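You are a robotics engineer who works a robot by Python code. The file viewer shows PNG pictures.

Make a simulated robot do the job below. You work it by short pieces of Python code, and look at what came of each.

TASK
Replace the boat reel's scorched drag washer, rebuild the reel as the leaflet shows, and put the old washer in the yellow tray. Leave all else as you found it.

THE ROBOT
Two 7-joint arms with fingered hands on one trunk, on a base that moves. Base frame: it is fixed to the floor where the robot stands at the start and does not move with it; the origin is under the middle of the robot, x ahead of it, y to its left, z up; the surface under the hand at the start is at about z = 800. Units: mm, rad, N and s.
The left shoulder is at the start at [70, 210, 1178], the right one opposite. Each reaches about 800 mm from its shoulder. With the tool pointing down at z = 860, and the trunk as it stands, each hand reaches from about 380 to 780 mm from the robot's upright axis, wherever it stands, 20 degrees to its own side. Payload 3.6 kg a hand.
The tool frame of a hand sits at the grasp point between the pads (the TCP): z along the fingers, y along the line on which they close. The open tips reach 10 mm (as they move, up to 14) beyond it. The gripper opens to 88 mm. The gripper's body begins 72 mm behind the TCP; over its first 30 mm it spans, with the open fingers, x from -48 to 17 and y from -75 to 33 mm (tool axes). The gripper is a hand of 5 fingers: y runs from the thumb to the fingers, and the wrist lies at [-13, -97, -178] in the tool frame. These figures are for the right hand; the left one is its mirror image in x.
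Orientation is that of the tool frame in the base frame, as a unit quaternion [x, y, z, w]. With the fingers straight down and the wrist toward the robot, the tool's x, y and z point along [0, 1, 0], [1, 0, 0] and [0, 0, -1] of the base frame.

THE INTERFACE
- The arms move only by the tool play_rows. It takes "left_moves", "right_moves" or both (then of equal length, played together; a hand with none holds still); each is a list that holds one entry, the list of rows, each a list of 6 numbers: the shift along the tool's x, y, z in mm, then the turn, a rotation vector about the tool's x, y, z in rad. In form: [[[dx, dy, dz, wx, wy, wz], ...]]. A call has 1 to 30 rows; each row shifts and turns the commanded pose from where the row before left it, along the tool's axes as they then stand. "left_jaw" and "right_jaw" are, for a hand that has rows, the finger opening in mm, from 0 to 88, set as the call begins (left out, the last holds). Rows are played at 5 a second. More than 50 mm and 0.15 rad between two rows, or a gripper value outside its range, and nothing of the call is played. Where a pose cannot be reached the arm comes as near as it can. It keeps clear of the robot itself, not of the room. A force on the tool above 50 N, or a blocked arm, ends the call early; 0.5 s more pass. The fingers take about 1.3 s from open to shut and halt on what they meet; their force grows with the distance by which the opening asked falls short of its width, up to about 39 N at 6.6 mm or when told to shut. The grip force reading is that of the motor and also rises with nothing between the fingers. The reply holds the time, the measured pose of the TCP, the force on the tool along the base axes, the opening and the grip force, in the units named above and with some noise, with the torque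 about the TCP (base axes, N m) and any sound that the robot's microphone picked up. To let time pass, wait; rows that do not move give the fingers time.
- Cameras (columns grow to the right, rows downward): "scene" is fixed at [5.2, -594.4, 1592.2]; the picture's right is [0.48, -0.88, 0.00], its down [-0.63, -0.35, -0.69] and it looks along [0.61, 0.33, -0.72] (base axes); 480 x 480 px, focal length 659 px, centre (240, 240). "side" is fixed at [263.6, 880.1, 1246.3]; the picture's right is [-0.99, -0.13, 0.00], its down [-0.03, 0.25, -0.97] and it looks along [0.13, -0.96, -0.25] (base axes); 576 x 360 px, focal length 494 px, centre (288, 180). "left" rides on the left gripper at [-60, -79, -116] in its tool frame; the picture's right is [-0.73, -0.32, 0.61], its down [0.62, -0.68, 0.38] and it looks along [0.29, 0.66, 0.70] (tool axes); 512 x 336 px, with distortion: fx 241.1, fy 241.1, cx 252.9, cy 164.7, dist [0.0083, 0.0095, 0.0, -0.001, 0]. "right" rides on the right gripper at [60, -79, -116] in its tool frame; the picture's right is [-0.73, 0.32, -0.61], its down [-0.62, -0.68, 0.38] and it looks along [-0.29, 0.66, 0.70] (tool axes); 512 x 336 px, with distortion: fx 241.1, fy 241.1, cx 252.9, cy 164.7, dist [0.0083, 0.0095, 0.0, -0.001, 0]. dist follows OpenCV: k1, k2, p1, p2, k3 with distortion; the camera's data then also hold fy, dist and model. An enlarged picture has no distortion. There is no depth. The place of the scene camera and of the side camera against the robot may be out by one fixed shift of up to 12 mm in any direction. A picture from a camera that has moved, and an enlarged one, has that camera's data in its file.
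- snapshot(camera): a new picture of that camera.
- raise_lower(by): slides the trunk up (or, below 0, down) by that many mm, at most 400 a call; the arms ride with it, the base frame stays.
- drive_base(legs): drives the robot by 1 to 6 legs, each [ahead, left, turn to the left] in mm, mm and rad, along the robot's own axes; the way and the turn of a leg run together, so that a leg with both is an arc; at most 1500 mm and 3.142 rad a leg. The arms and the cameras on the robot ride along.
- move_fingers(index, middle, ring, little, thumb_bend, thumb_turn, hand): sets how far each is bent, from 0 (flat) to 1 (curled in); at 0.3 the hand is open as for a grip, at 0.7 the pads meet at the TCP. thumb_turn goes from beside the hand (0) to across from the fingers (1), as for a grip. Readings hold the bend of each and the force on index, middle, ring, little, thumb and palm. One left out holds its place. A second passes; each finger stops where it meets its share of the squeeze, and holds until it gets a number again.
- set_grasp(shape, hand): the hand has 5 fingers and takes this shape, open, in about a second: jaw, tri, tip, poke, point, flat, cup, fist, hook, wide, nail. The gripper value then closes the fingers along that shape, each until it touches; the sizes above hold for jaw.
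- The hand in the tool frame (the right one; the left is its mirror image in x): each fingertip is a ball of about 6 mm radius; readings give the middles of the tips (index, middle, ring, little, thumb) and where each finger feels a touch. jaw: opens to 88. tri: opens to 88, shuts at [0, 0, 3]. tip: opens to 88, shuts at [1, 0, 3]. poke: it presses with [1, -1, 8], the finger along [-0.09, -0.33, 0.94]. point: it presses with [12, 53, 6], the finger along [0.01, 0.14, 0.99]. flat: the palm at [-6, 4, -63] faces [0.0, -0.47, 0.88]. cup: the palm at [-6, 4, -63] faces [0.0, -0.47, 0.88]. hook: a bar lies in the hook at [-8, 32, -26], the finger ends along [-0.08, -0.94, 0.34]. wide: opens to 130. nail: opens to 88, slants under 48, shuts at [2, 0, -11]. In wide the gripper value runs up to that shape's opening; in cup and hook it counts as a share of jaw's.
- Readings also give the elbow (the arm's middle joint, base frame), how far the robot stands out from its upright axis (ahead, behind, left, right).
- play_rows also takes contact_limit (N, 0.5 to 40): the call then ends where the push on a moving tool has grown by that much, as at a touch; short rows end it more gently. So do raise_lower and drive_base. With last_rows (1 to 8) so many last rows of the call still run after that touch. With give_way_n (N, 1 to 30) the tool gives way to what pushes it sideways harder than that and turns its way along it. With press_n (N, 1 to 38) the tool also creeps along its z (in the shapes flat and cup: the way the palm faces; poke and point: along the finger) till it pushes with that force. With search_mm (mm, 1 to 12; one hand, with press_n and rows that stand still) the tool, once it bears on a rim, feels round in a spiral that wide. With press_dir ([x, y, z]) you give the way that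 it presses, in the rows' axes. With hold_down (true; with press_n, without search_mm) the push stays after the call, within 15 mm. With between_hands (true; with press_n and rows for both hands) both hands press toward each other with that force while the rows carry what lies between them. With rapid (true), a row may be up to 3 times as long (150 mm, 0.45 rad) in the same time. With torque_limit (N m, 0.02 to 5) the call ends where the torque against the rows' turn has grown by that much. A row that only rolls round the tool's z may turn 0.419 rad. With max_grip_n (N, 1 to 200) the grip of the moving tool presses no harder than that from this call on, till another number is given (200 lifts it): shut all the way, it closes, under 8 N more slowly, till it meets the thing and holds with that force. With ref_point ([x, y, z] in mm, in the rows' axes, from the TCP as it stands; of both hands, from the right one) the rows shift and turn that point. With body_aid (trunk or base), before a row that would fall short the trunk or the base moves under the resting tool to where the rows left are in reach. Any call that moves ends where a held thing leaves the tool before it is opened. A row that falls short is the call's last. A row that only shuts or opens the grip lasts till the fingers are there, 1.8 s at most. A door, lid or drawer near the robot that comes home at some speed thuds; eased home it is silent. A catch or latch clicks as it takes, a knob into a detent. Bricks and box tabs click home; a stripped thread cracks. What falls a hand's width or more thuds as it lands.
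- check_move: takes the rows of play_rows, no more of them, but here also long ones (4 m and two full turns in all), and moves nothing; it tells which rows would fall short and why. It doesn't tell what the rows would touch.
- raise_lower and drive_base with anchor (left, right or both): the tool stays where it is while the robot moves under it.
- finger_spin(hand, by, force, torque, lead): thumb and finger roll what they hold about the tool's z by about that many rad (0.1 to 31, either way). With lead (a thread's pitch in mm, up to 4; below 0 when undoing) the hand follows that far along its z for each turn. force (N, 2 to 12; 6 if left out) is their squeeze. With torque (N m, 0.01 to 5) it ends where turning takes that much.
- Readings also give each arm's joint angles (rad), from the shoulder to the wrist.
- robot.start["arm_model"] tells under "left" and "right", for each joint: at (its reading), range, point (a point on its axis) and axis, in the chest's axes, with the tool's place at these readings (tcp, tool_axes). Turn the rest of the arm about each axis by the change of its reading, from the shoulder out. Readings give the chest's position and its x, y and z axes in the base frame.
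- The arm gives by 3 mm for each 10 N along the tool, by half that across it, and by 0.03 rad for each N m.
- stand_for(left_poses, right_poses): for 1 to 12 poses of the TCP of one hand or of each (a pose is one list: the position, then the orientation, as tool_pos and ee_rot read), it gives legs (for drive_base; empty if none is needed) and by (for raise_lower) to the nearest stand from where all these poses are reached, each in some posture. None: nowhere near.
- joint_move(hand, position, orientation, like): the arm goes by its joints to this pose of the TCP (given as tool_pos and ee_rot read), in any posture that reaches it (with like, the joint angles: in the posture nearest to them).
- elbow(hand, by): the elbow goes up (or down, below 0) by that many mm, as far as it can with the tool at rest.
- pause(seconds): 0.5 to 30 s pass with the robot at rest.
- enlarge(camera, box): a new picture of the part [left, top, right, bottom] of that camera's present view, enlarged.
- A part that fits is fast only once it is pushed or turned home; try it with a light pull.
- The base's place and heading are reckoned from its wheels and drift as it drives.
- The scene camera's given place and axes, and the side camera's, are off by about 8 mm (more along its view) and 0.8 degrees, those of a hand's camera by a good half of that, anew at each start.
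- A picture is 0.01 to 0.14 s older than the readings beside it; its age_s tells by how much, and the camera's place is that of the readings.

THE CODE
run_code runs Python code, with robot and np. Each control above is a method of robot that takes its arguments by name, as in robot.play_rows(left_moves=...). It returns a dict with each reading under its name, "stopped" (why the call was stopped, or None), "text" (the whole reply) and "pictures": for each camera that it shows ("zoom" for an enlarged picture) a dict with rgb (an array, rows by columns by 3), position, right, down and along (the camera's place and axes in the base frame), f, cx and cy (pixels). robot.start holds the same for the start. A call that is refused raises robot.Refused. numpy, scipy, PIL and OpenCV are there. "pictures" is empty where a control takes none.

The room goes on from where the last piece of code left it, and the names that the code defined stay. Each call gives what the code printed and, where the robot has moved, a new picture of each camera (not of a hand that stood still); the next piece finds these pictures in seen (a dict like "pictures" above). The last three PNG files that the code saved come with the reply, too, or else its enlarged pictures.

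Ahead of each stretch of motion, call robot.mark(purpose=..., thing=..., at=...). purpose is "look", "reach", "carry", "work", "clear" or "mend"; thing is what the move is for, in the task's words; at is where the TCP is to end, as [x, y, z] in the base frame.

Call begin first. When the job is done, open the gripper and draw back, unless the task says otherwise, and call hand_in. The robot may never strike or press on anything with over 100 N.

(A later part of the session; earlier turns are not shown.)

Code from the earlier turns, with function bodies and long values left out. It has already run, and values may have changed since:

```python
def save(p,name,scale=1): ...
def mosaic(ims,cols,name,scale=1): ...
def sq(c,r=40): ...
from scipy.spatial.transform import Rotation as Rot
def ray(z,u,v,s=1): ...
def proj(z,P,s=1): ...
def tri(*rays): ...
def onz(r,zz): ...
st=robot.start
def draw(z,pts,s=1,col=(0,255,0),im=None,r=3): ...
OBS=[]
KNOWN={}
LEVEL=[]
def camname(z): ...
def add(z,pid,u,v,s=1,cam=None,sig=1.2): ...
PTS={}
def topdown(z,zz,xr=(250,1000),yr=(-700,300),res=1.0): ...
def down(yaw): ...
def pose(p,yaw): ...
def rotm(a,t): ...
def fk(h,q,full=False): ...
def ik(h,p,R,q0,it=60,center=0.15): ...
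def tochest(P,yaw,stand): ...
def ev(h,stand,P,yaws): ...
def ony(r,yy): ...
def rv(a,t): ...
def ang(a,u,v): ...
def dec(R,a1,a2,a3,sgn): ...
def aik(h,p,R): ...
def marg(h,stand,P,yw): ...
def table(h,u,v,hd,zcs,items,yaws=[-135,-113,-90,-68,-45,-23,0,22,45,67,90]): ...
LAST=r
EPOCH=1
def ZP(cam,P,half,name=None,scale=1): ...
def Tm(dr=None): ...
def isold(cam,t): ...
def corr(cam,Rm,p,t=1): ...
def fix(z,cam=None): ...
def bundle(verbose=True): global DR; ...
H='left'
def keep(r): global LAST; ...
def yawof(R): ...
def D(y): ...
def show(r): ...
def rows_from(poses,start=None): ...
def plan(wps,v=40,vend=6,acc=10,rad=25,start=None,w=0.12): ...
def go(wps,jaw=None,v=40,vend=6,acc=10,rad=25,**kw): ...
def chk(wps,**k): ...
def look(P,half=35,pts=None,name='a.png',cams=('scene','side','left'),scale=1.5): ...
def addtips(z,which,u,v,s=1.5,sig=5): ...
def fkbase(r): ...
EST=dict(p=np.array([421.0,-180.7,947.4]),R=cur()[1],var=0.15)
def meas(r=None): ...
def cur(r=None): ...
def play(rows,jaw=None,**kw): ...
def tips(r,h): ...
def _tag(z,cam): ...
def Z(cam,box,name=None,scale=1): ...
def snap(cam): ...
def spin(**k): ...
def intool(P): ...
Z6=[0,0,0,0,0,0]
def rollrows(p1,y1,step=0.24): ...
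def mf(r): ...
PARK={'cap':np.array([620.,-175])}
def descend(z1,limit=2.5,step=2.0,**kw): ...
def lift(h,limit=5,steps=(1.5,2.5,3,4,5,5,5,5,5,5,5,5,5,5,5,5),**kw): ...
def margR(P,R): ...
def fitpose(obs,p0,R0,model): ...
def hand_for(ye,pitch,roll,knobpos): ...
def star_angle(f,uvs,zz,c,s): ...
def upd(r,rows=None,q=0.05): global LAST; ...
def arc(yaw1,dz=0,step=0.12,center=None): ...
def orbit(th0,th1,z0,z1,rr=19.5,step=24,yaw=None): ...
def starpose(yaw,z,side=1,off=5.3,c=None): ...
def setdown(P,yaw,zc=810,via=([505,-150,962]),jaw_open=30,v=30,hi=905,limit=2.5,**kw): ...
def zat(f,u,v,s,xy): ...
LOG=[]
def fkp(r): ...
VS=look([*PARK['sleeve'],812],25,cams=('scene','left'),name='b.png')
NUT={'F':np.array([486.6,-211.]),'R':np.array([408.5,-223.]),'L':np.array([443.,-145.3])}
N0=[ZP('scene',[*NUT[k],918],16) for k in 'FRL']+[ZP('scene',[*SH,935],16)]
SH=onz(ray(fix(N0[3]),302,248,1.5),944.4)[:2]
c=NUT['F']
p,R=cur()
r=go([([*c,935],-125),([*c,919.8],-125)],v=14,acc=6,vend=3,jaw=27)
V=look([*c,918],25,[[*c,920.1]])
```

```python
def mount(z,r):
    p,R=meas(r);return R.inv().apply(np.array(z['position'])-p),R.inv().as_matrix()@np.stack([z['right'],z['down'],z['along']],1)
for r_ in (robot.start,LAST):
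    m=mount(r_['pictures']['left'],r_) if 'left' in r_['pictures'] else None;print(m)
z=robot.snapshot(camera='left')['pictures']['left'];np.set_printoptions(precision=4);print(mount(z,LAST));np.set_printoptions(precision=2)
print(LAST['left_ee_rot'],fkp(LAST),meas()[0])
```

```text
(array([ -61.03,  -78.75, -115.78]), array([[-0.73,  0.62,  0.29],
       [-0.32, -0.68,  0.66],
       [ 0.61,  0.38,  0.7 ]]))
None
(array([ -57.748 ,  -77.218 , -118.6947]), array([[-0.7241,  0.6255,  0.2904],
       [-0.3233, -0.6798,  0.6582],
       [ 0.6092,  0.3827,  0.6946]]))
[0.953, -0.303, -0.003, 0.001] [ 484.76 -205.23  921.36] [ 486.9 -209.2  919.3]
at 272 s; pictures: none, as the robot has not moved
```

```python
MP=np.array([-60.,-79,-116]);MR=(mount(z,LAST)[1]+mount(robot.start['pictures']['left'],robot.start)[1])/2
U_,_,Vt=np.linalg.svd(MR);MR=U_@Vt
def _tag(z,cam):
    z['cam']=cam;z['t']=EPOCH
    if cam==H:
        z['rawpos']=np.array(z['position']);p,R=cur();A=R.as_matrix()@MR
        z.update(position=p+R.apply(MP),right=A[:,0],down=A[:,1],along=A[:,2],tcp=(p,R))
    return z
def retag(z,p,R):
    y=dict(z);A=R.as_matrix()@MR;y.update(position=np.array(p)+R.apply(MP),right=A[:,0],down=A[:,1],along=A[:,2],tcp=(np.array(p),R));return y
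# old hand-camera observations
hist=[(np.array(st['left_tool_pos']),Rot.from_quat(st['left_ee_rot'])),(np.array([458.9,-354.3,1123.4]),D(-43.5)),(np.array([420.7,-182.6,967.9]),D(-24.1)),(np.array([621.6,-174.6,810.0]),D(-30))]
for o in OBS:
    if o['cam']=='left':
        p,R=min(hist,key=lambda h:np.linalg.norm(h[0]+h[1].apply(MP)-o['p']))
        dlt=R.inv().apply(o['p']-p)-MP
        o['p']=p+R.apply(MP);o['R']=R.as_matrix()@MR
for k in list(KNOWN):
    if k.startswith('t8.7'): KNOWN[k]=(KNOWN[k][0]+[0,1.1,0.7],0.8)
p,R=cur();zz=retag(V[2],p,R)
KNOWN['nF2']=(np.r_[NUT['F'],920.1],0.4);add(zz,'nF2',1063-720,773-540,1.5,sig=2)
for nme,k,uv in (('i',0,(1062,612)),('m',1,(966,686))):
    KNOWN['t272'+nme]=(tips(LAST,H)[k],0.9);add(zz,'t272'+nme,uv[0]-720,uv[1]-540,1.5,sig=6)
W=[ZP('left',P_,14) for P_ in (np.r_[NUT['R'],920],np.r_[NUT['L'],920],np.r_[SH,944],PTS['scrL'])]
mosaic([draw(fix(e),np.array([np.r_[NUT['R'],920.1],np.r_[NUT['L'],920.1],np.r_[SH,944.4],PTS['scrL']]),1.5) for e in W],2,'a.png')
```

```text
at 272 s; pictures: a.png
```

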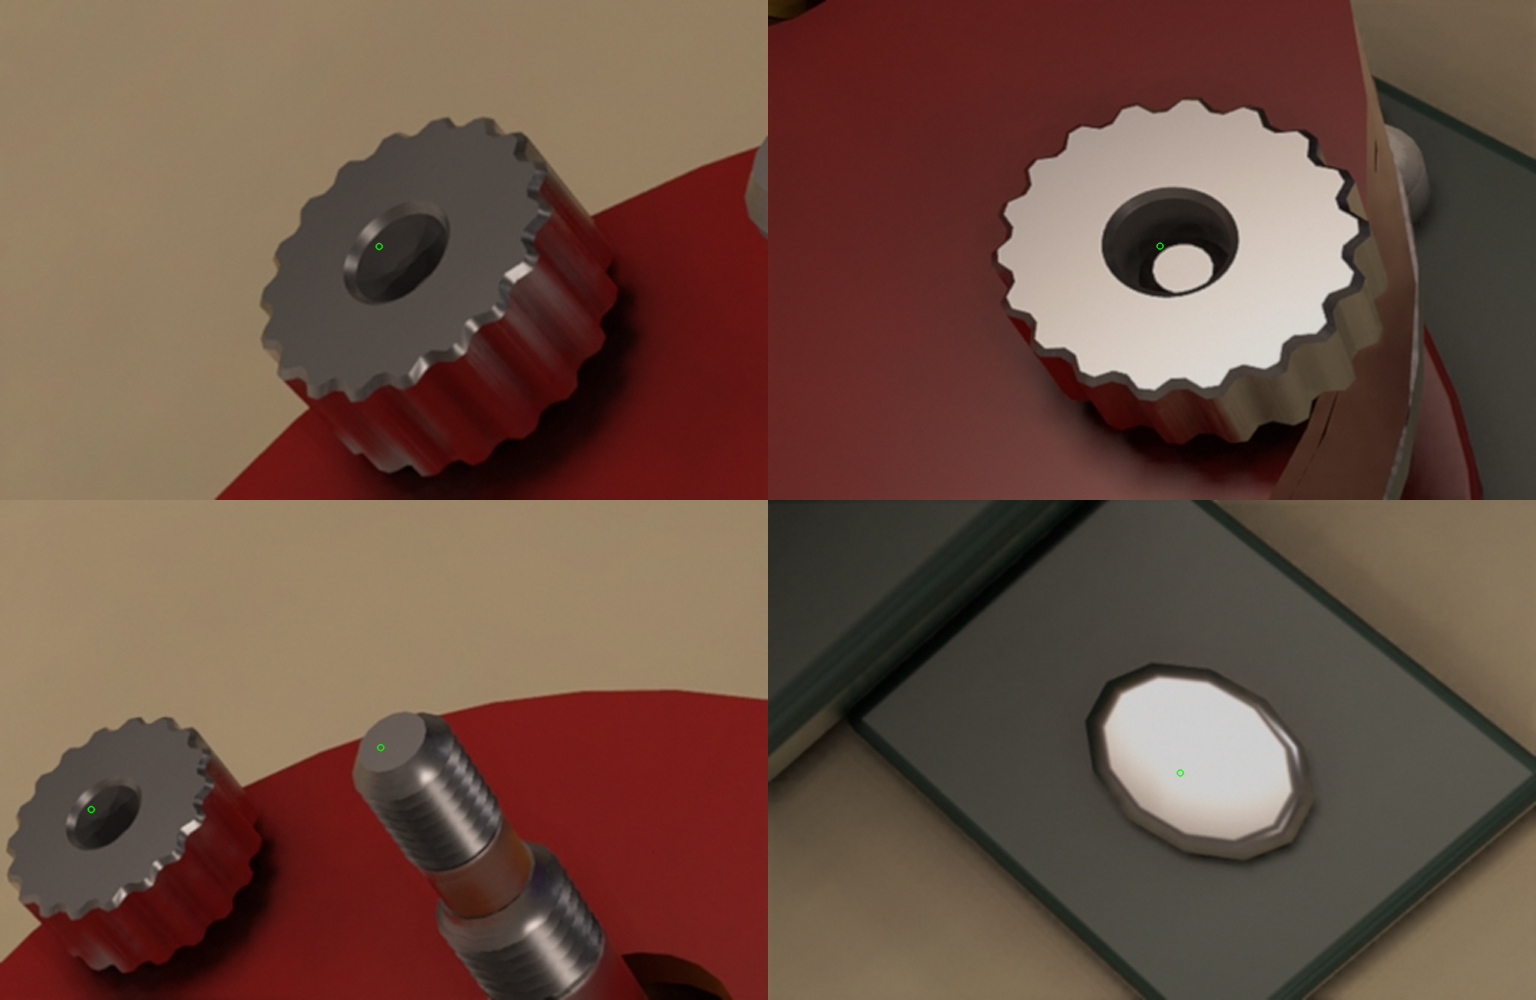

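```python
add(W[0],'nR2',396,252,1.5,sig=3);add(W[1],'nL2',402,242,1.5,sig=3);add(W[2],'st2',392,241,1.5,sig=3);add(W[3],'scrL',428,258,1.5,sig=3)
for k,z,uv in zip(('nF2','nR2','nL2','st2'),N0,[(346,320),(348,325),(344,324),(302,248)]): add(z,k,*uv,1.5,sig=2)
del KNOWN['nF2']
LEVEL.append(['nF2','nR2','nL2','nutF'])
bundle(['nF2','nR2','nL2','st2','peg0','pcap'])
def brief(r,tag=''):
    m,R=meas(r);print(tag,'t',r['time_s'],'p',m,'yaw %.0f'%yawof(R),'F',mf(r),'Mz',r[H+'_moment'][2],'open',r[H+'_opening'],'ff',[r[H+'_finger forces'][i] for i in (0,1,4)],r['stopped'] or '',[l for l in r['text'].split('\n') if 'sound' in l or 'click' in l or 'heard' in l] or '')
def qplay(rows,jaw=None,gain=0.2,tag='',**kw):
    """play with the commanded pose carried on and only a little of the reading mixed in"""
    global LAST
    a={H+'_moves':[[[float(x) for x in w] for w in rows]]}
    if jaw is not None: a[H+'_jaw']=float(jaw)
    r=robot.play_rows(**a,**kw);LAST=r;m,Rm=meas(r)
    if r['stopped'] is None and not any(k in kw for k in('press_n','give_way_n')):
        p,R=EST['p'].copy(),EST['R']
        for w in rows: p=p+R.apply(w[:3]);R=R*Rot.from_rotvec(w[3:])
        LOG.append((r['time_s'],p.copy(),m,yawof(R),fkp(r)))
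        EST.update(p=p+gain*(m-p),R=R*Rot.from_rotvec(gain*(R.inv()*Rm).as_rotvec()),var=0.2)
    else: EST.update(p=m,R=Rm,var=0.33)
    brief(r,tag);return r
def roll(p1,y1,step=0.24):
    p,R=cur();y0=yawof(R);dy=y1-y0;n=max(2,int(np.ceil(abs(np.radians(dy))/step))+1)
    s=np.r_[0.5,np.ones(n-2),0.5];s=np.cumsum(s)/s.sum()
    rows=rows_from([(p+(np.array(p1)-p)*t,R*Rot.from_rotvec([0,0,-np.radians(dy)*t])) for t in s])
    for w in rows: w[3]=w[4]=0.0
    return rows
c=NUT['F']=PTS['nF2'][:2].copy();NUT['R']=PTS['nR2'][:2].copy();NUT['L']=PTS['nL2'][:2].copy()
robot.mark(purpose='work',thing='far thumb nut',at=[*c,924])
r=qplay([Z6,Z6,Z6],jaw=0,max_grip_n=13,tag='grip');show(r)
r=qplay(roll([*c,919.8],-108,step=0.08),torque_limit=0.35,tag='crack')
V=look([*c,918],25,[[*c,920.1]])
```

```text
drift [-1.83  0.23] -1.3400010216937117
scene [10.56 -5.75  7.84] [-0.76  0.24 -0.42] sd [1.82 1.06 1.39] [0.06 0.11 0.09]
side [-7.06  3.1  12.14] [ 0.3  -0.36  0.06] sd [1.84 1.6  1.79] [0.07 0.1  0.07]
right [ 0.42  1.26 -6.68] [-0.2  -0.13  0.24] sd [0.9  0.74 0.69] [0.12 0.15 0.1 ]
left [-0.38 -2.67  0.76] [ 0.41 -0.24 -0.06] sd [0.4  0.39 0.49] [0.09 0.09 0.07]
nF2 [ 485.76 -208.95  919.78] sd [0.28 0.29 0.46] le0.2 sc0.0
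nL2 [ 441.58 -143.02  919.91] sd [0.3  0.3  0.47] le0.3 sc0.1
nR2 [ 407.55 -221.    919.78] sd [0.29 0.29 0.45] le0.2 sc0.0
pcap [ 617.25 -176.1   815.31] sd [0.48 0.42 0.61] sc0.3 si0.2 le0.8
peg0 [ 858.59 -126.53  820.96] sd [1.   0.88 0.78] sc0.1 le0.5 si0.4 le0.6
st2 [ 418.52 -179.67  944.81] sd [0.31 0.31 0.51] le0.1 sc0.0
grip t 274.2 p [ 487.2 -209.2  919.3] yaw -125 F [ 0.12 -0.17  0.11] Mz 0.01 open 11.6 ff [3.5, 4.6, 7.8]  
t 274.2 stop: None | p [ 487.2 -209.2  919.3] yaw -125.3 tilt [-0.36 -0.01] F [0.9, -0.2, 0.5] M [0.0, 0.03, 0.01] open 11.6 grip 8.9 ff [3.5, 4.6, 0.1, 0.1, 7.8, 0.1]
   tips [[-8.1, 12.5, 2.9], [6.5, 11.1, 3.3], [21.2, -6.3, -52.5], [29.7, -5.4, -57.3], [-0.4, -12.4, 2.7]] q [1.782, 0.864, -1.693, 1.791, 2.068, -1.023, -0.611] chest z 1049.1
   * left_mean force: [0.12, -0.17, 0.11]
   * left_touch: [[-5.8, 8.2, 3.0], [4.7, 8.2, 2.8], -, -, [-0.5, -7.3, 2.2]]
   * right_mean force: [-0.07, 0.01, -0.03]
   * left joints allow a turn about the tool's z of: [0.873, -2.967]
crack t 275.7 p [ 487.4 -208.9  919.3] yaw -108 F [2.4 1.1 1.2] Mz -0.02 open 11.7 ff [6.3, 6.3, 12.0]
at 276 s; pictures: scene, left, side, a.png
```

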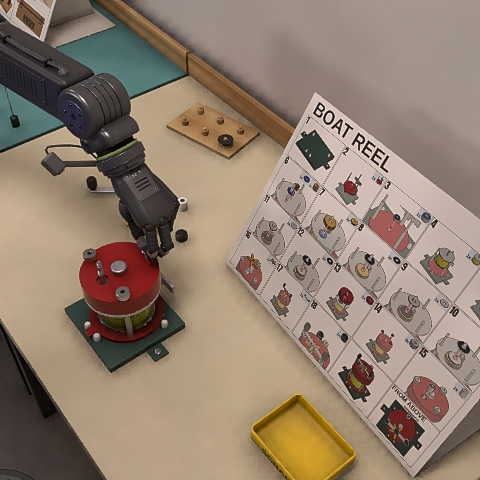

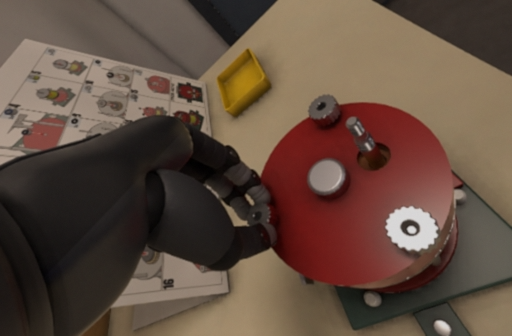

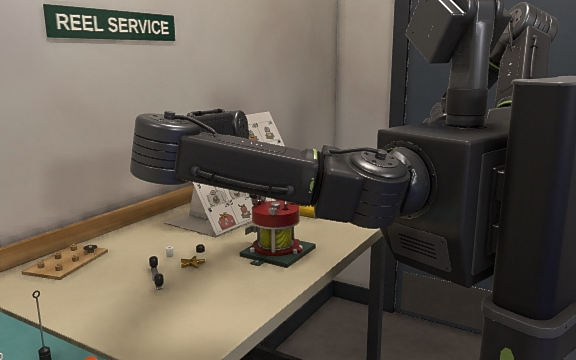

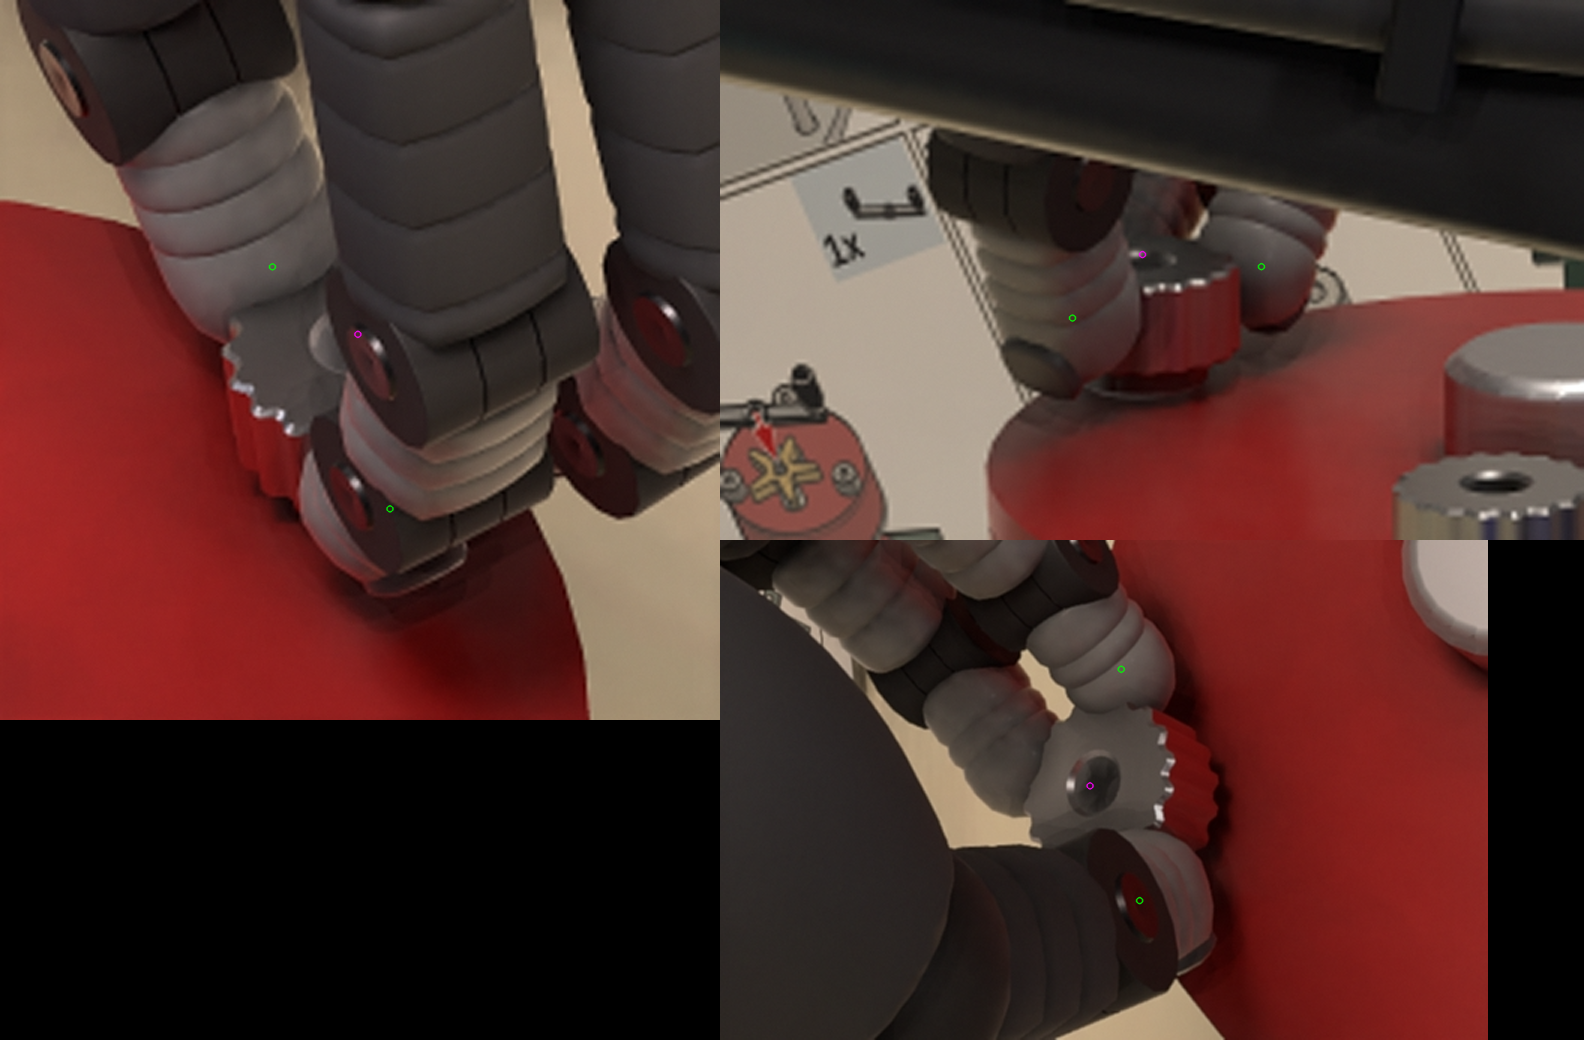

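```python
c=np.array([486.7,-209.3])
def strokes(c,z0,y0,y1,n,turned=0.0,first_gripped=False,grip=8,opening=25,pitch=1.0,tl=None,hold_last=True):
    """y1>y0 undoes, y1<y0 does up; turned in degrees (anticlockwise positive)"""
    for k in range(n):
        ya=yawof(cur()[1]);d=y1-ya
        rows=roll([*c,z0+pitch*(turned+d)/360],y1)
        kw=dict(torque_limit=tl) if tl else {}
        if k==0 and first_gripped: r=qplay(rows+[Z6,Z6],tag='turn',max_grip_n=grip,**kw)
        else: r=qplay([Z6]+rows+[Z6,Z6],jaw=0,max_grip_n=grip,tag='turn',**kw)
        turned+=yawof(cur()[1])-ya
        if r['stopped'] or r[H+'_opening']<6: print('HALT');return turned
        if k==n-1 and hold_last: break
        r=qplay([Z6]+roll([*c,z0+pitch*turned/360],y0,step=0.36),jaw=opening,tag='back')
        if r['stopped']: print('HALT');return turned
    return turned
TN=strokes(c,919.6,-125,10,3,turned=17,first_gripped=True);print(TN)
V=look([*c,919],22,[[*c,919.8+TN/360]])
```

```text
turn t 279.0 p [ 485.6 -208.   920.5] yaw 10 F [-1.41  0.39  0.01] Mz -0.05 open 11.4 ff [3.0, 2.8, 6.0]  
back t 282.3 p [ 486.9 -210.6  920. ] yaw -125 F [-0.2 -0.1  0.6] Mz 0.02 open 25.6 ff [0.0, 0.1, 0.0]  
turn t 285.6 p [ 487.6 -209.1  919.5] yaw 10 F [-2.36  1.22 -0.17] Mz -0.01 open 10.7 ff [2.9, 3.7, 7.8]  
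back t 289.0 p [ 488.4 -208.4  920.6] yaw -125 F [-1.  -0.5 -0.7] Mz 0.0 open 24.2 ff [0.0, 0.0, 0.0]  
turn t 292.9 p [ 486.1 -210.6  918.9] yaw 10 F [-1.79 -0.26  1.14] Mz 0.01 open 10.0 ff [3.4, 3.2, 7.6]  
404.8988778253183
at 293 s; pictures: scene, left, side, a.png
```

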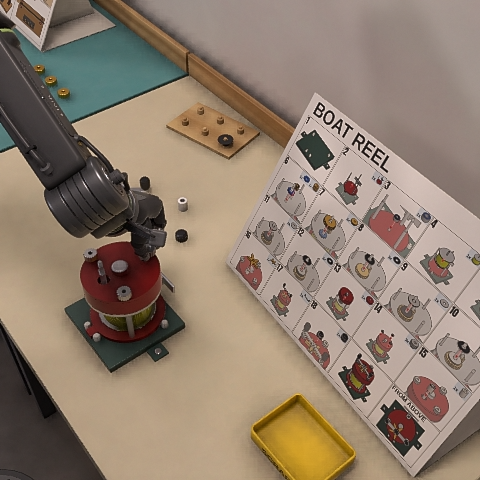

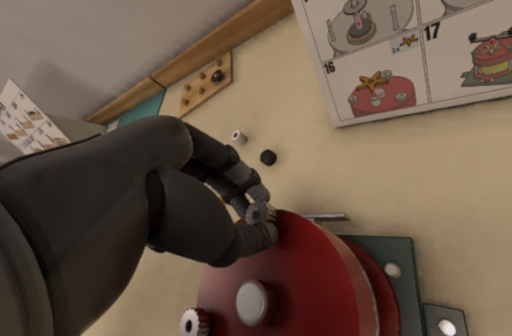

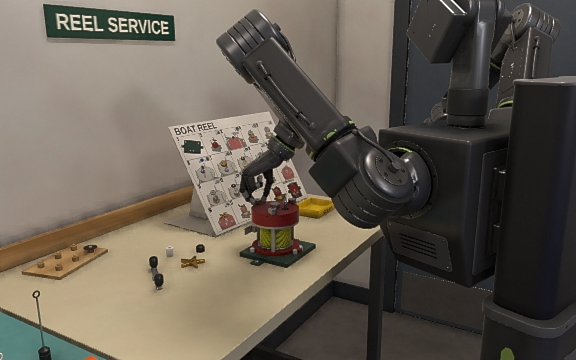

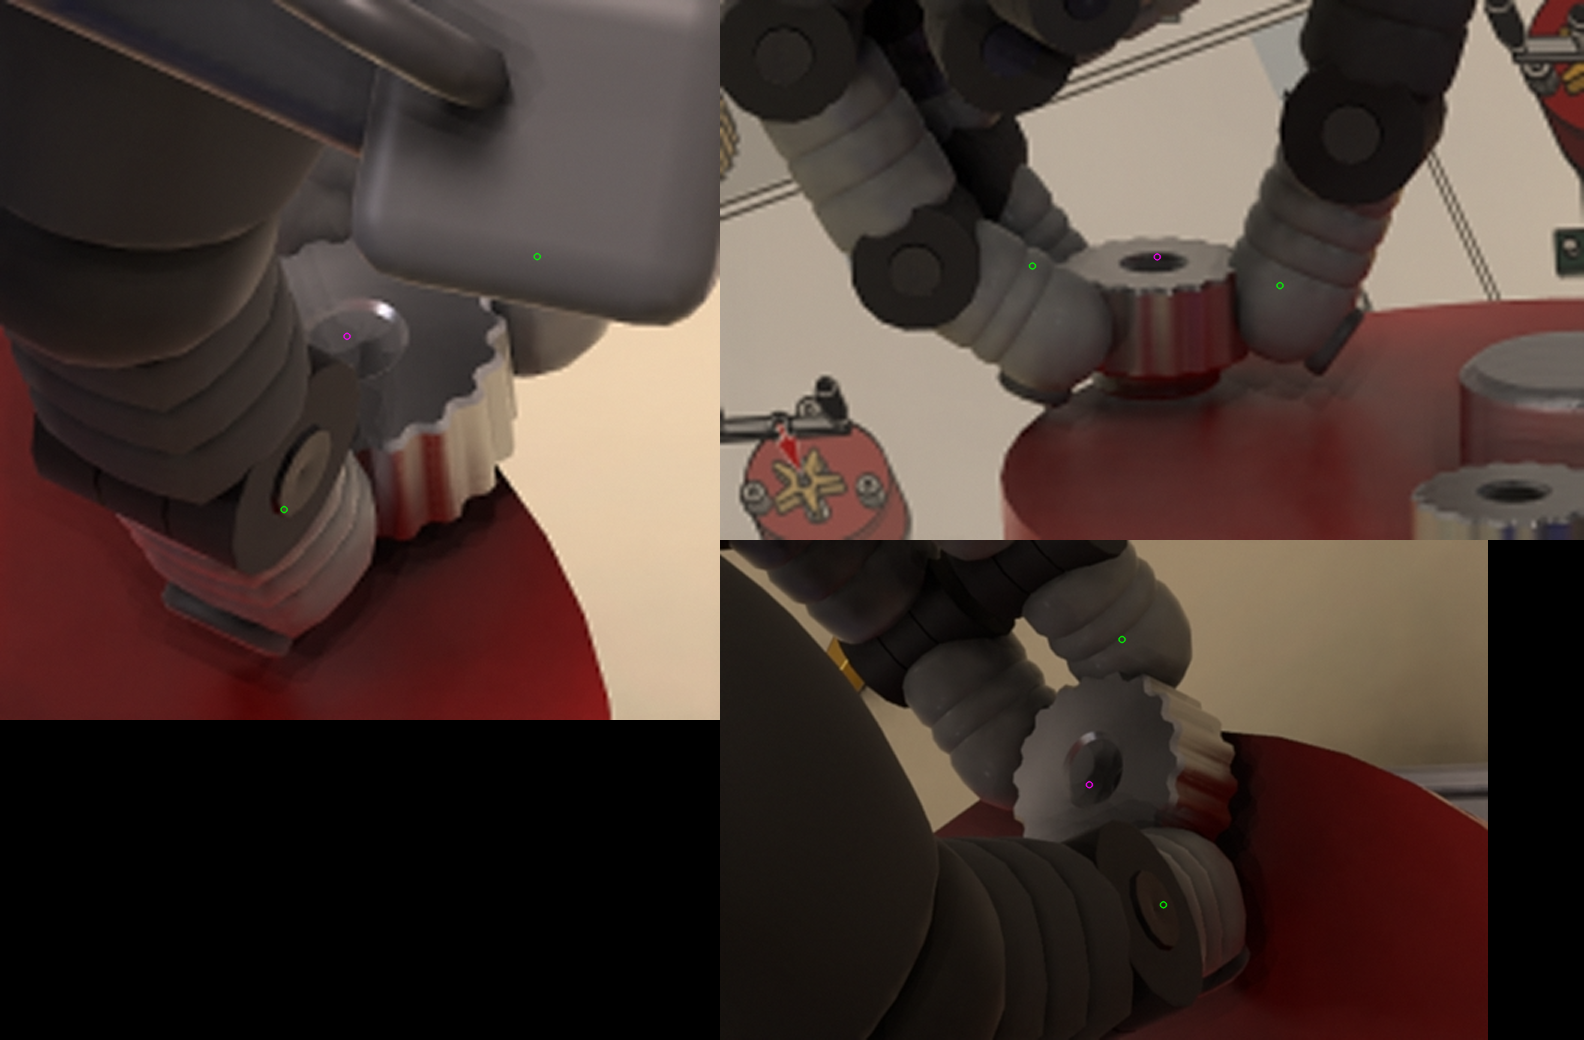

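```python
def roll(p1,y1,step=0.24,off=(0,0.5,0)):
    p,R=cur();off=np.array(off);pc=p+R.apply(off);y0=yawof(R);dy=y1-y0;n=max(2,int(np.ceil(abs(np.radians(dy))/step))+1)
    s=np.r_[0.5,np.ones(n-2),0.5];s=np.cumsum(s)/s.sum();out=[]
    for t in s:
        Rt=R*Rot.from_rotvec([0,0,-np.radians(dy)*t]);out.append((pc+(np.array(p1)-pc)*t-Rt.apply(off),Rt))
    rows=rows_from(out)
    for w in rows: w[3]=w[4]=0.0
    return rows
_q=qplay
def qplay(rows,jaw=None,gain=0.08,tag='',**kw): return _q(rows,jaw,gain,tag,**kw)
def back(c,z,y0,opening=25): return qplay([Z6]+roll([*c,z],y0,step=0.36),jaw=opening,tag='back')
c=np.array([486.5,-209.5])
back(c,919.6+0.85*TN/360,-125)
TN=strokes(c,919.6,-125,10,7,turned=TN,pitch=0.85);print(TN)
V=look([*c,921],22,[[*c,919.8+TN/360]])
```

```text
back t 296.1 p [ 487.6 -207.4  920. ] yaw -125 F [ 0.4 -0.3  0.3] Mz 0.02 open 24.1 ff [0.0, 0.1, 0.0]  
turn t 300.0 p [ 485.7 -210.8  920.2] yaw 10 F [-1.59 -0.63  0.11] Mz -0.03 open 8.6 ff [3.6, 2.9, 7.2]  
back t 303.3 p [ 488.2 -209.8  919.7] yaw -125 F [ 0.1  0.2 -0.2] Mz 0.01 open 24.7 ff [0.0, 0.0, 0.0]  
turn t 307.1 p [ 487.2 -209.7  918.8] yaw 10 F [-0.42 -1.61  0.82] Mz -0.05 open 9.4 ff [6.0, 4.0, 8.0]  
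back t 310.7 p [ 487.4 -208.6  919.6] yaw -125 F [ 0.4  0.1 -0.7] Mz -0.01 open 23.2 ff [0.0, 0.0, 0.0]  
turn t 314.3 p [ 486.  -209.2  919.9] yaw 10 F [-0.71 -1.72 -0.11] Mz 0.0 open 12.5 ff [4.6, 3.1, 7.0]  
back t 317.6 p [ 487.7 -207.6  920.4] yaw -125 F [-0.4  0.  -0.1] Mz -0.01 open 25.2 ff [0.0, 0.0, 0.0]  
turn t 321.3 p [ 486.6 -208.9  919.3] yaw 10 F [ 0.77 -2.68 -0.11] Mz -0.04 open 12.1 ff [5.1, 3.1, 6.8]  
back t 324.6 p [ 487.8 -206.9  920.2] yaw -125 F [-1.1  0.2 -0.3] Mz -0.02 open 26.4 ff [0.0, 0.1, 0.0]  
turn t 328.3 p [ 486.2 -207.5  919.5] yaw 10 F [0.21 1.72 0.49] Mz -0.01 open 10.7 ff [5.9, 4.8, 7.7]  
back t 331.6 p [ 489.6 -207.6  918.6] yaw -125 F [ 0.7 -0.5  0.5] Mz 0.02 open 25.5 ff [0.1, 0.1, 0.0]  
turn t 335.3 p [ 487.3 -207.6  922.1] yaw 10 F [-0.41  0.43 -0.25] Mz 0.01 open 10.3 ff [4.1, 4.0, 7.4]  
back t 338.8 p [ 487.5 -207.9  921.7] yaw -125 F [-0.2  0.  -0.2] Mz 0.0 open 26.0 ff [0.0, 0.0, 0.1]  
turn t 342.2 p [ 486.1 -207.1  920.8] yaw 10 F [-2.45  2.41 -0.11] Mz 0.0 open 12.1 ff [3.8, 2.2, 8.1]  
1349.8643410878453
at 342 s; pictures: scene, side, a.png
```

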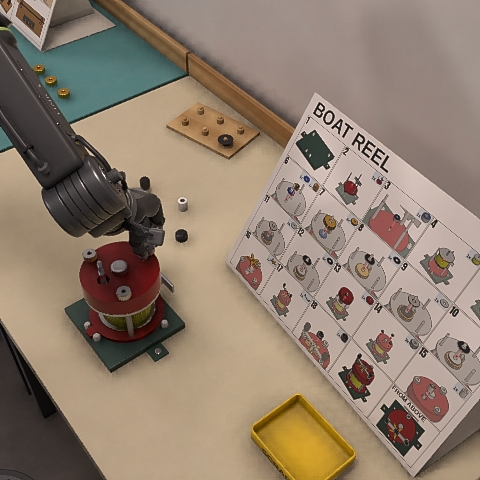

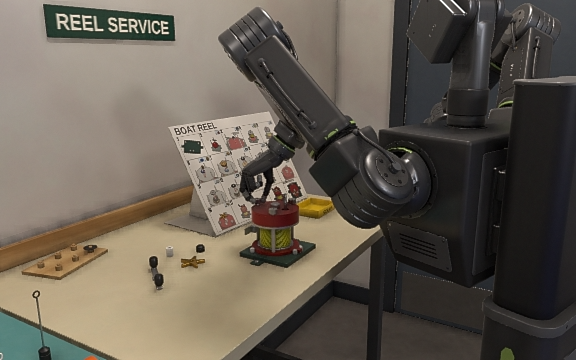

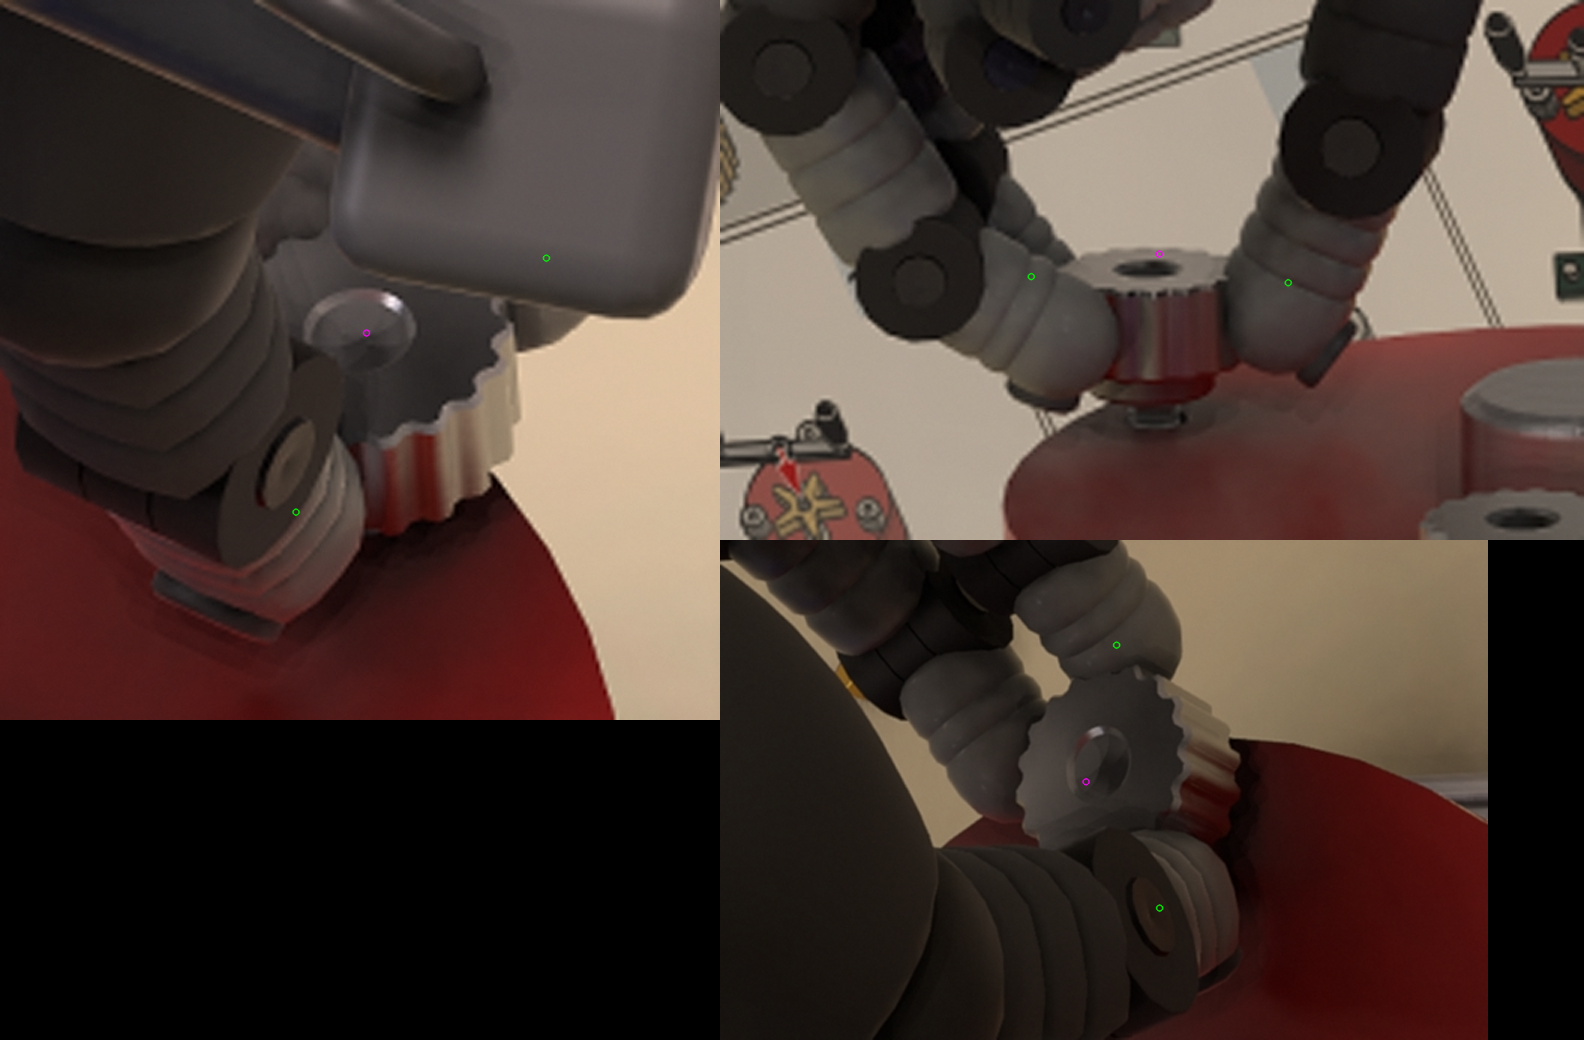

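```python
for l in LOG[-15:]: print(l[0],l[2]-l[1],round(l[3]),l[4]-l[1])
p,R=cur()
r=qplay(rows_from([(p+[-0.3,0.4,z],R) for z in (0.7,1.5,2.5,3.5,5)])+[Z6,Z6],contact_limit=3.5,tag='pull')
V=look([*c,923],22,[[*c,922.3]])
```

```text
292.9 [-0.6  -1.3  -1.82] 10 [-3.05  2.24  0.39]
296.1 [ 0.81  1.69 -0.56] -125 [-1.19  3.18  0.45]
300.0 [-0.31 -1.21 -0.68] 10 [-0.81  3.49 -0.13]
303.3 [ 1.41 -0.71 -1.17] -125 [0.3  3.25 0.42]
307.1 [ 1.19 -0.11 -2.39] 10 [-0.12  2.18  0.11]
310.7 [ 0.61  0.49 -1.59] -125 [0.23 3.64 0.71]
314.3 [-0.01  0.39 -1.61] 10 [ 0.32  4.12 -0.45]
317.6 [ 0.91  1.49 -1.11] -125 [1.06 4.19 0.04]
321.3 [ 0.59  0.69 -2.53] 10 [-1.65  4.07  0.65]
324.6 [ 1.01  2.19 -1.63] -125 [ 0.17  4.48 -0.44]
328.3 [ 0.19  2.09 -2.65] 10 [-0.71  5.95 -1.13]
331.6 [ 2.81  1.49 -3.55] -125 [ 0.07  4.49 -1.86]
335.3 [ 1.29  1.99 -0.37] 10 [-0.1   5.16  0.28]
338.8 [ 0.71  1.19 -0.77] -125 [0.91 4.77 0.84]
342.2 [ 0.09  2.49 -1.99] 10 [-0.96  5.77  0.01]
pull t 343.8 p [ 487.3 -207.1  925.5] yaw 10 F [-0.2  -0.33 -0.08] Mz -0.02 open 12.7 ff [4.8, 2.7, 6.7]
at 344 s; pictures: scene, left, side, a.png
```

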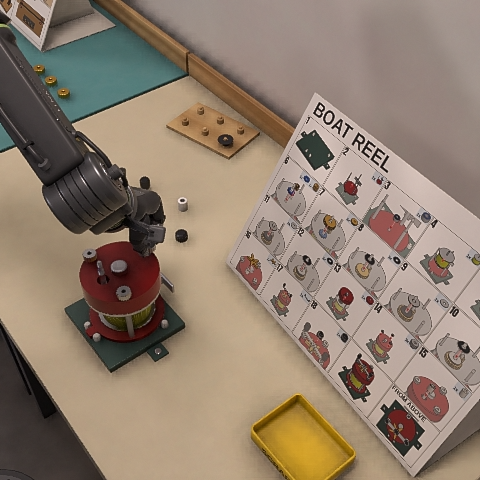

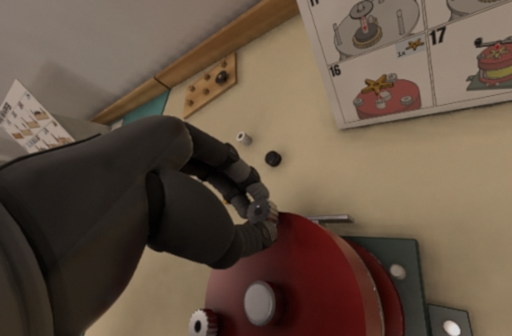

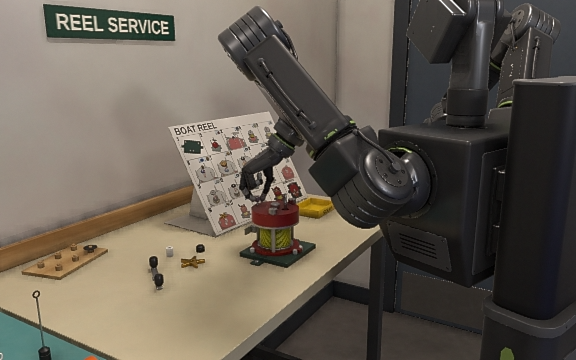

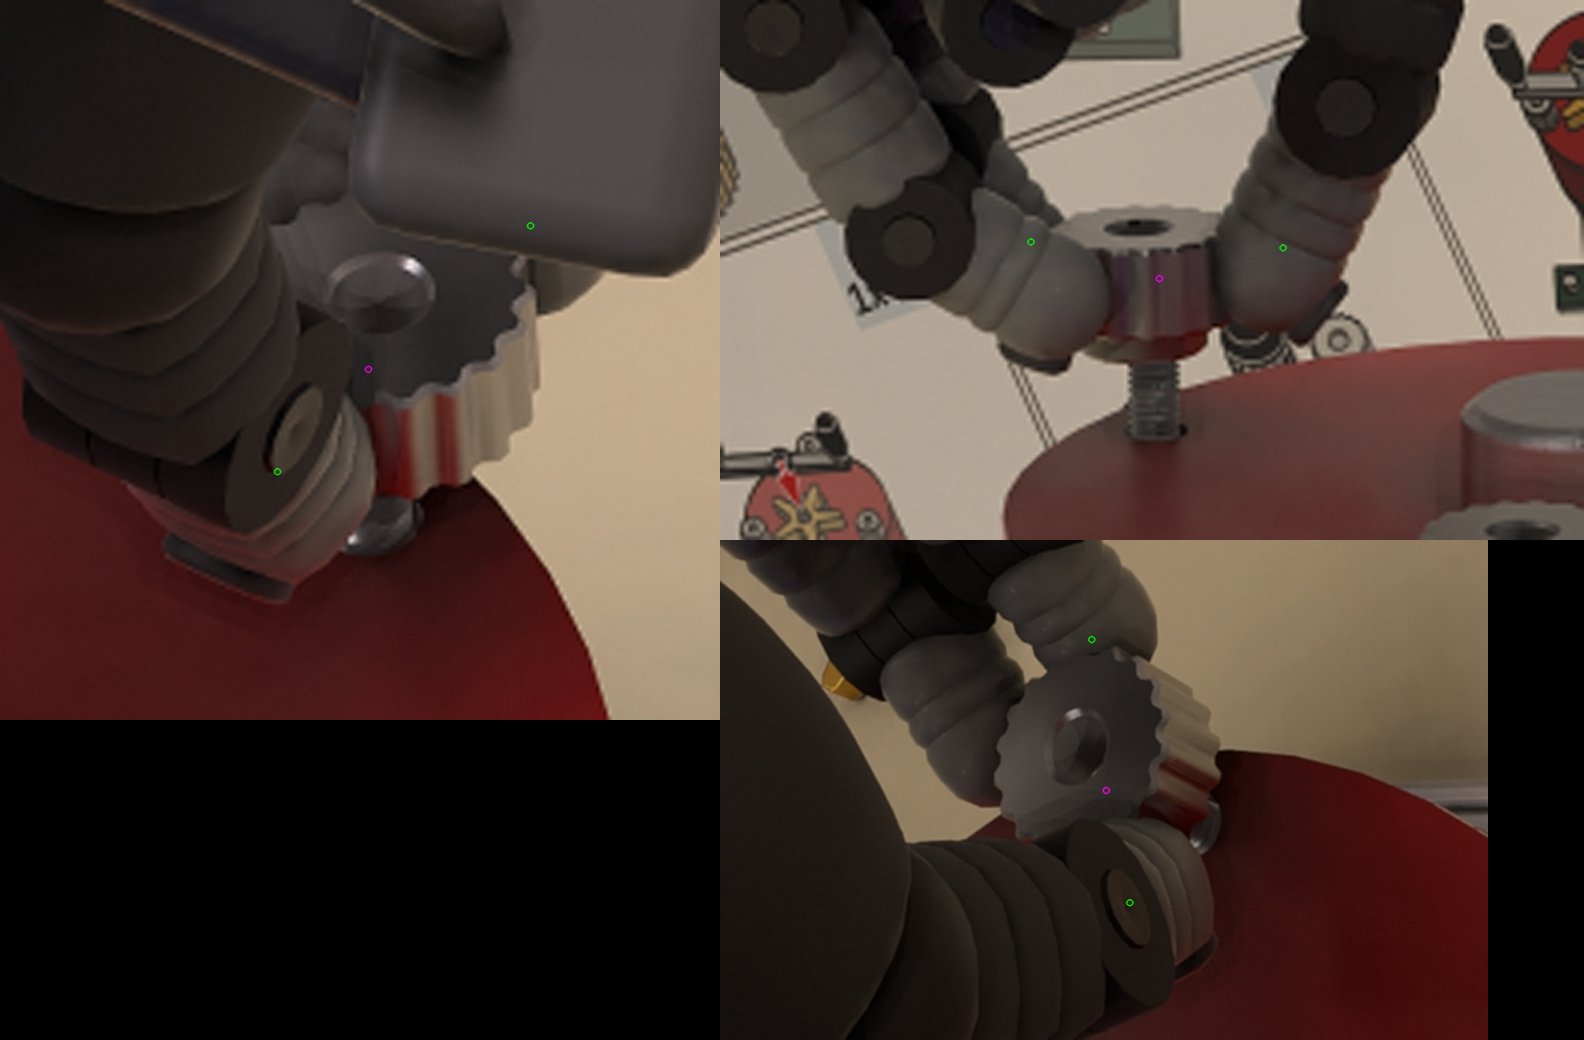

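```python
def qplay(rows,jaw=None,gain=0.3,tag='',**kw): return _q(rows,jaw,gain,tag,**kw)
def upd(r,rows=None,q=0.05):
    global LAST
    LAST=r;m,Rm=meas(r)
    if rows is None: EST.update(p=m,R=Rm,var=0.7);return
    p,R=EST['p'].copy(),EST['R'];L=0
    for w in rows:
        p=p+R.apply(w[:3]);R=R*Rot.from_rotvec(w[3:]);L+=np.linalg.norm(w[:3])+30*np.linalg.norm(w[3:])
    var=EST['var']+q+min(L,300)*0.002
    if np.linalg.norm(m-p)>5: print('   (off the plan by',m-p,')');EST.update(p=m,R=Rm,var=0.7);return
    k=var/(var+0.9);EST.update(p=p+k*(m-p),R=R*Rot.from_rotvec(0.4*(R.inv()*Rm).as_rotvec()),var=var*(1-k))
EST['p']=(EST['p']+meas()[0])/2
PARK['nF']=np.array([690.,-205]);P=PARK['nF']
robot.mark(purpose='carry',thing='far thumb nut',at=[*P,812])
p,R=cur()
r=go([(p+[0,0,22],R),([600,-205,935],-15),([*P,880],-30),([*P,818],-30)],rad=30,vend=4,v=32,acc=8)
r=descend(807,limit=2.2,step=1.5)
PK={'nF':(cur()[0].copy(),-30)}
robot.mark(purpose='clear',thing='far thumb nut',at=[*P,860])
r=qplay([Z6],jaw=26)
VS=look([*P,808],22)
```

```text
t 347.6 stop: None | p [ 687.9 -204.9  816.9] yaw -30.0 tilt [0.1  0.06] F [1.0, 0.4, 0.5] M [-0.04, 0.02, 0.01] open 12.0 grip 7.7 ff [5.2, 1.1, 0.1, 0.0, 6.0, 0.0]
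   tips [[-6.5, 12.8, 2.9], [6.9, 10.1, 1.6], [20.9, -4.8, -54.0], [30.6, -3.5, -59.4], [-0.2, -11.3, 2.2]] q [1.843, 0.738, -2.154, 1.55, 1.115, -0.894, 1.304] chest z 1049.3
   * left_touch: [[-6.1, 10.3, 3.7], [3.3, 5.7, 2.5], -, -, [-1.0, -7.6, 2.3]]
   * left joints allow a turn about the tool's z of: [1.745, -1.222]
   est [ 688.98 -204.95  817.47]
t 349.6 stop: stopped in row 7 (left hand): the force on the tool changed by as much as was asked; the commanded pose now lies on the row's line, as far along as the tool got | p [ 690.2 -205.1  810.5] yaw -30.0 tilt [0.26 0.02] F [-0.8, 0.6, 0.9] M [-0.02, 0.02, -0.03] open 11.8 grip 8.2 ff [6.1, 0.8, 0.1, 0.0, 6.6, 0.1]
   tips [[-7.7, 13.0, 2.7], [7.3, 9.9, 2.6], [20.9, -4.8, -54.0], [30.6, -3.5, -59.4], [-0.2, -11.3, 2.2]] q [1.827, 0.74, -2.152, 1.546, 1.1, -0.885, 1.311] chest z 1049.3
   * left_touch: [[-6.2, 8.5, 3.2], [4.7, 6.1, 2.9], -, -, [-1.1, -7.0, 2.0]]
   * left joints allow a turn about the tool's z of: [1.745, -1.222]
   * stopped in row 7 (left hand): the force on the tool changed by as much as was asked; the commanded pose now lies on the row's line, as far along as the tool got
   est [ 690.2 -205.1  810.5]
 t 351.2 p [ 690.2 -205.   810.1] yaw -30 F [-0.17 -0.04  0.25] Mz 0.02 open 25.8 ff [0.0, 0.1, 0.0]
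at 351 s; pictures: scene, left, side, a.png
```

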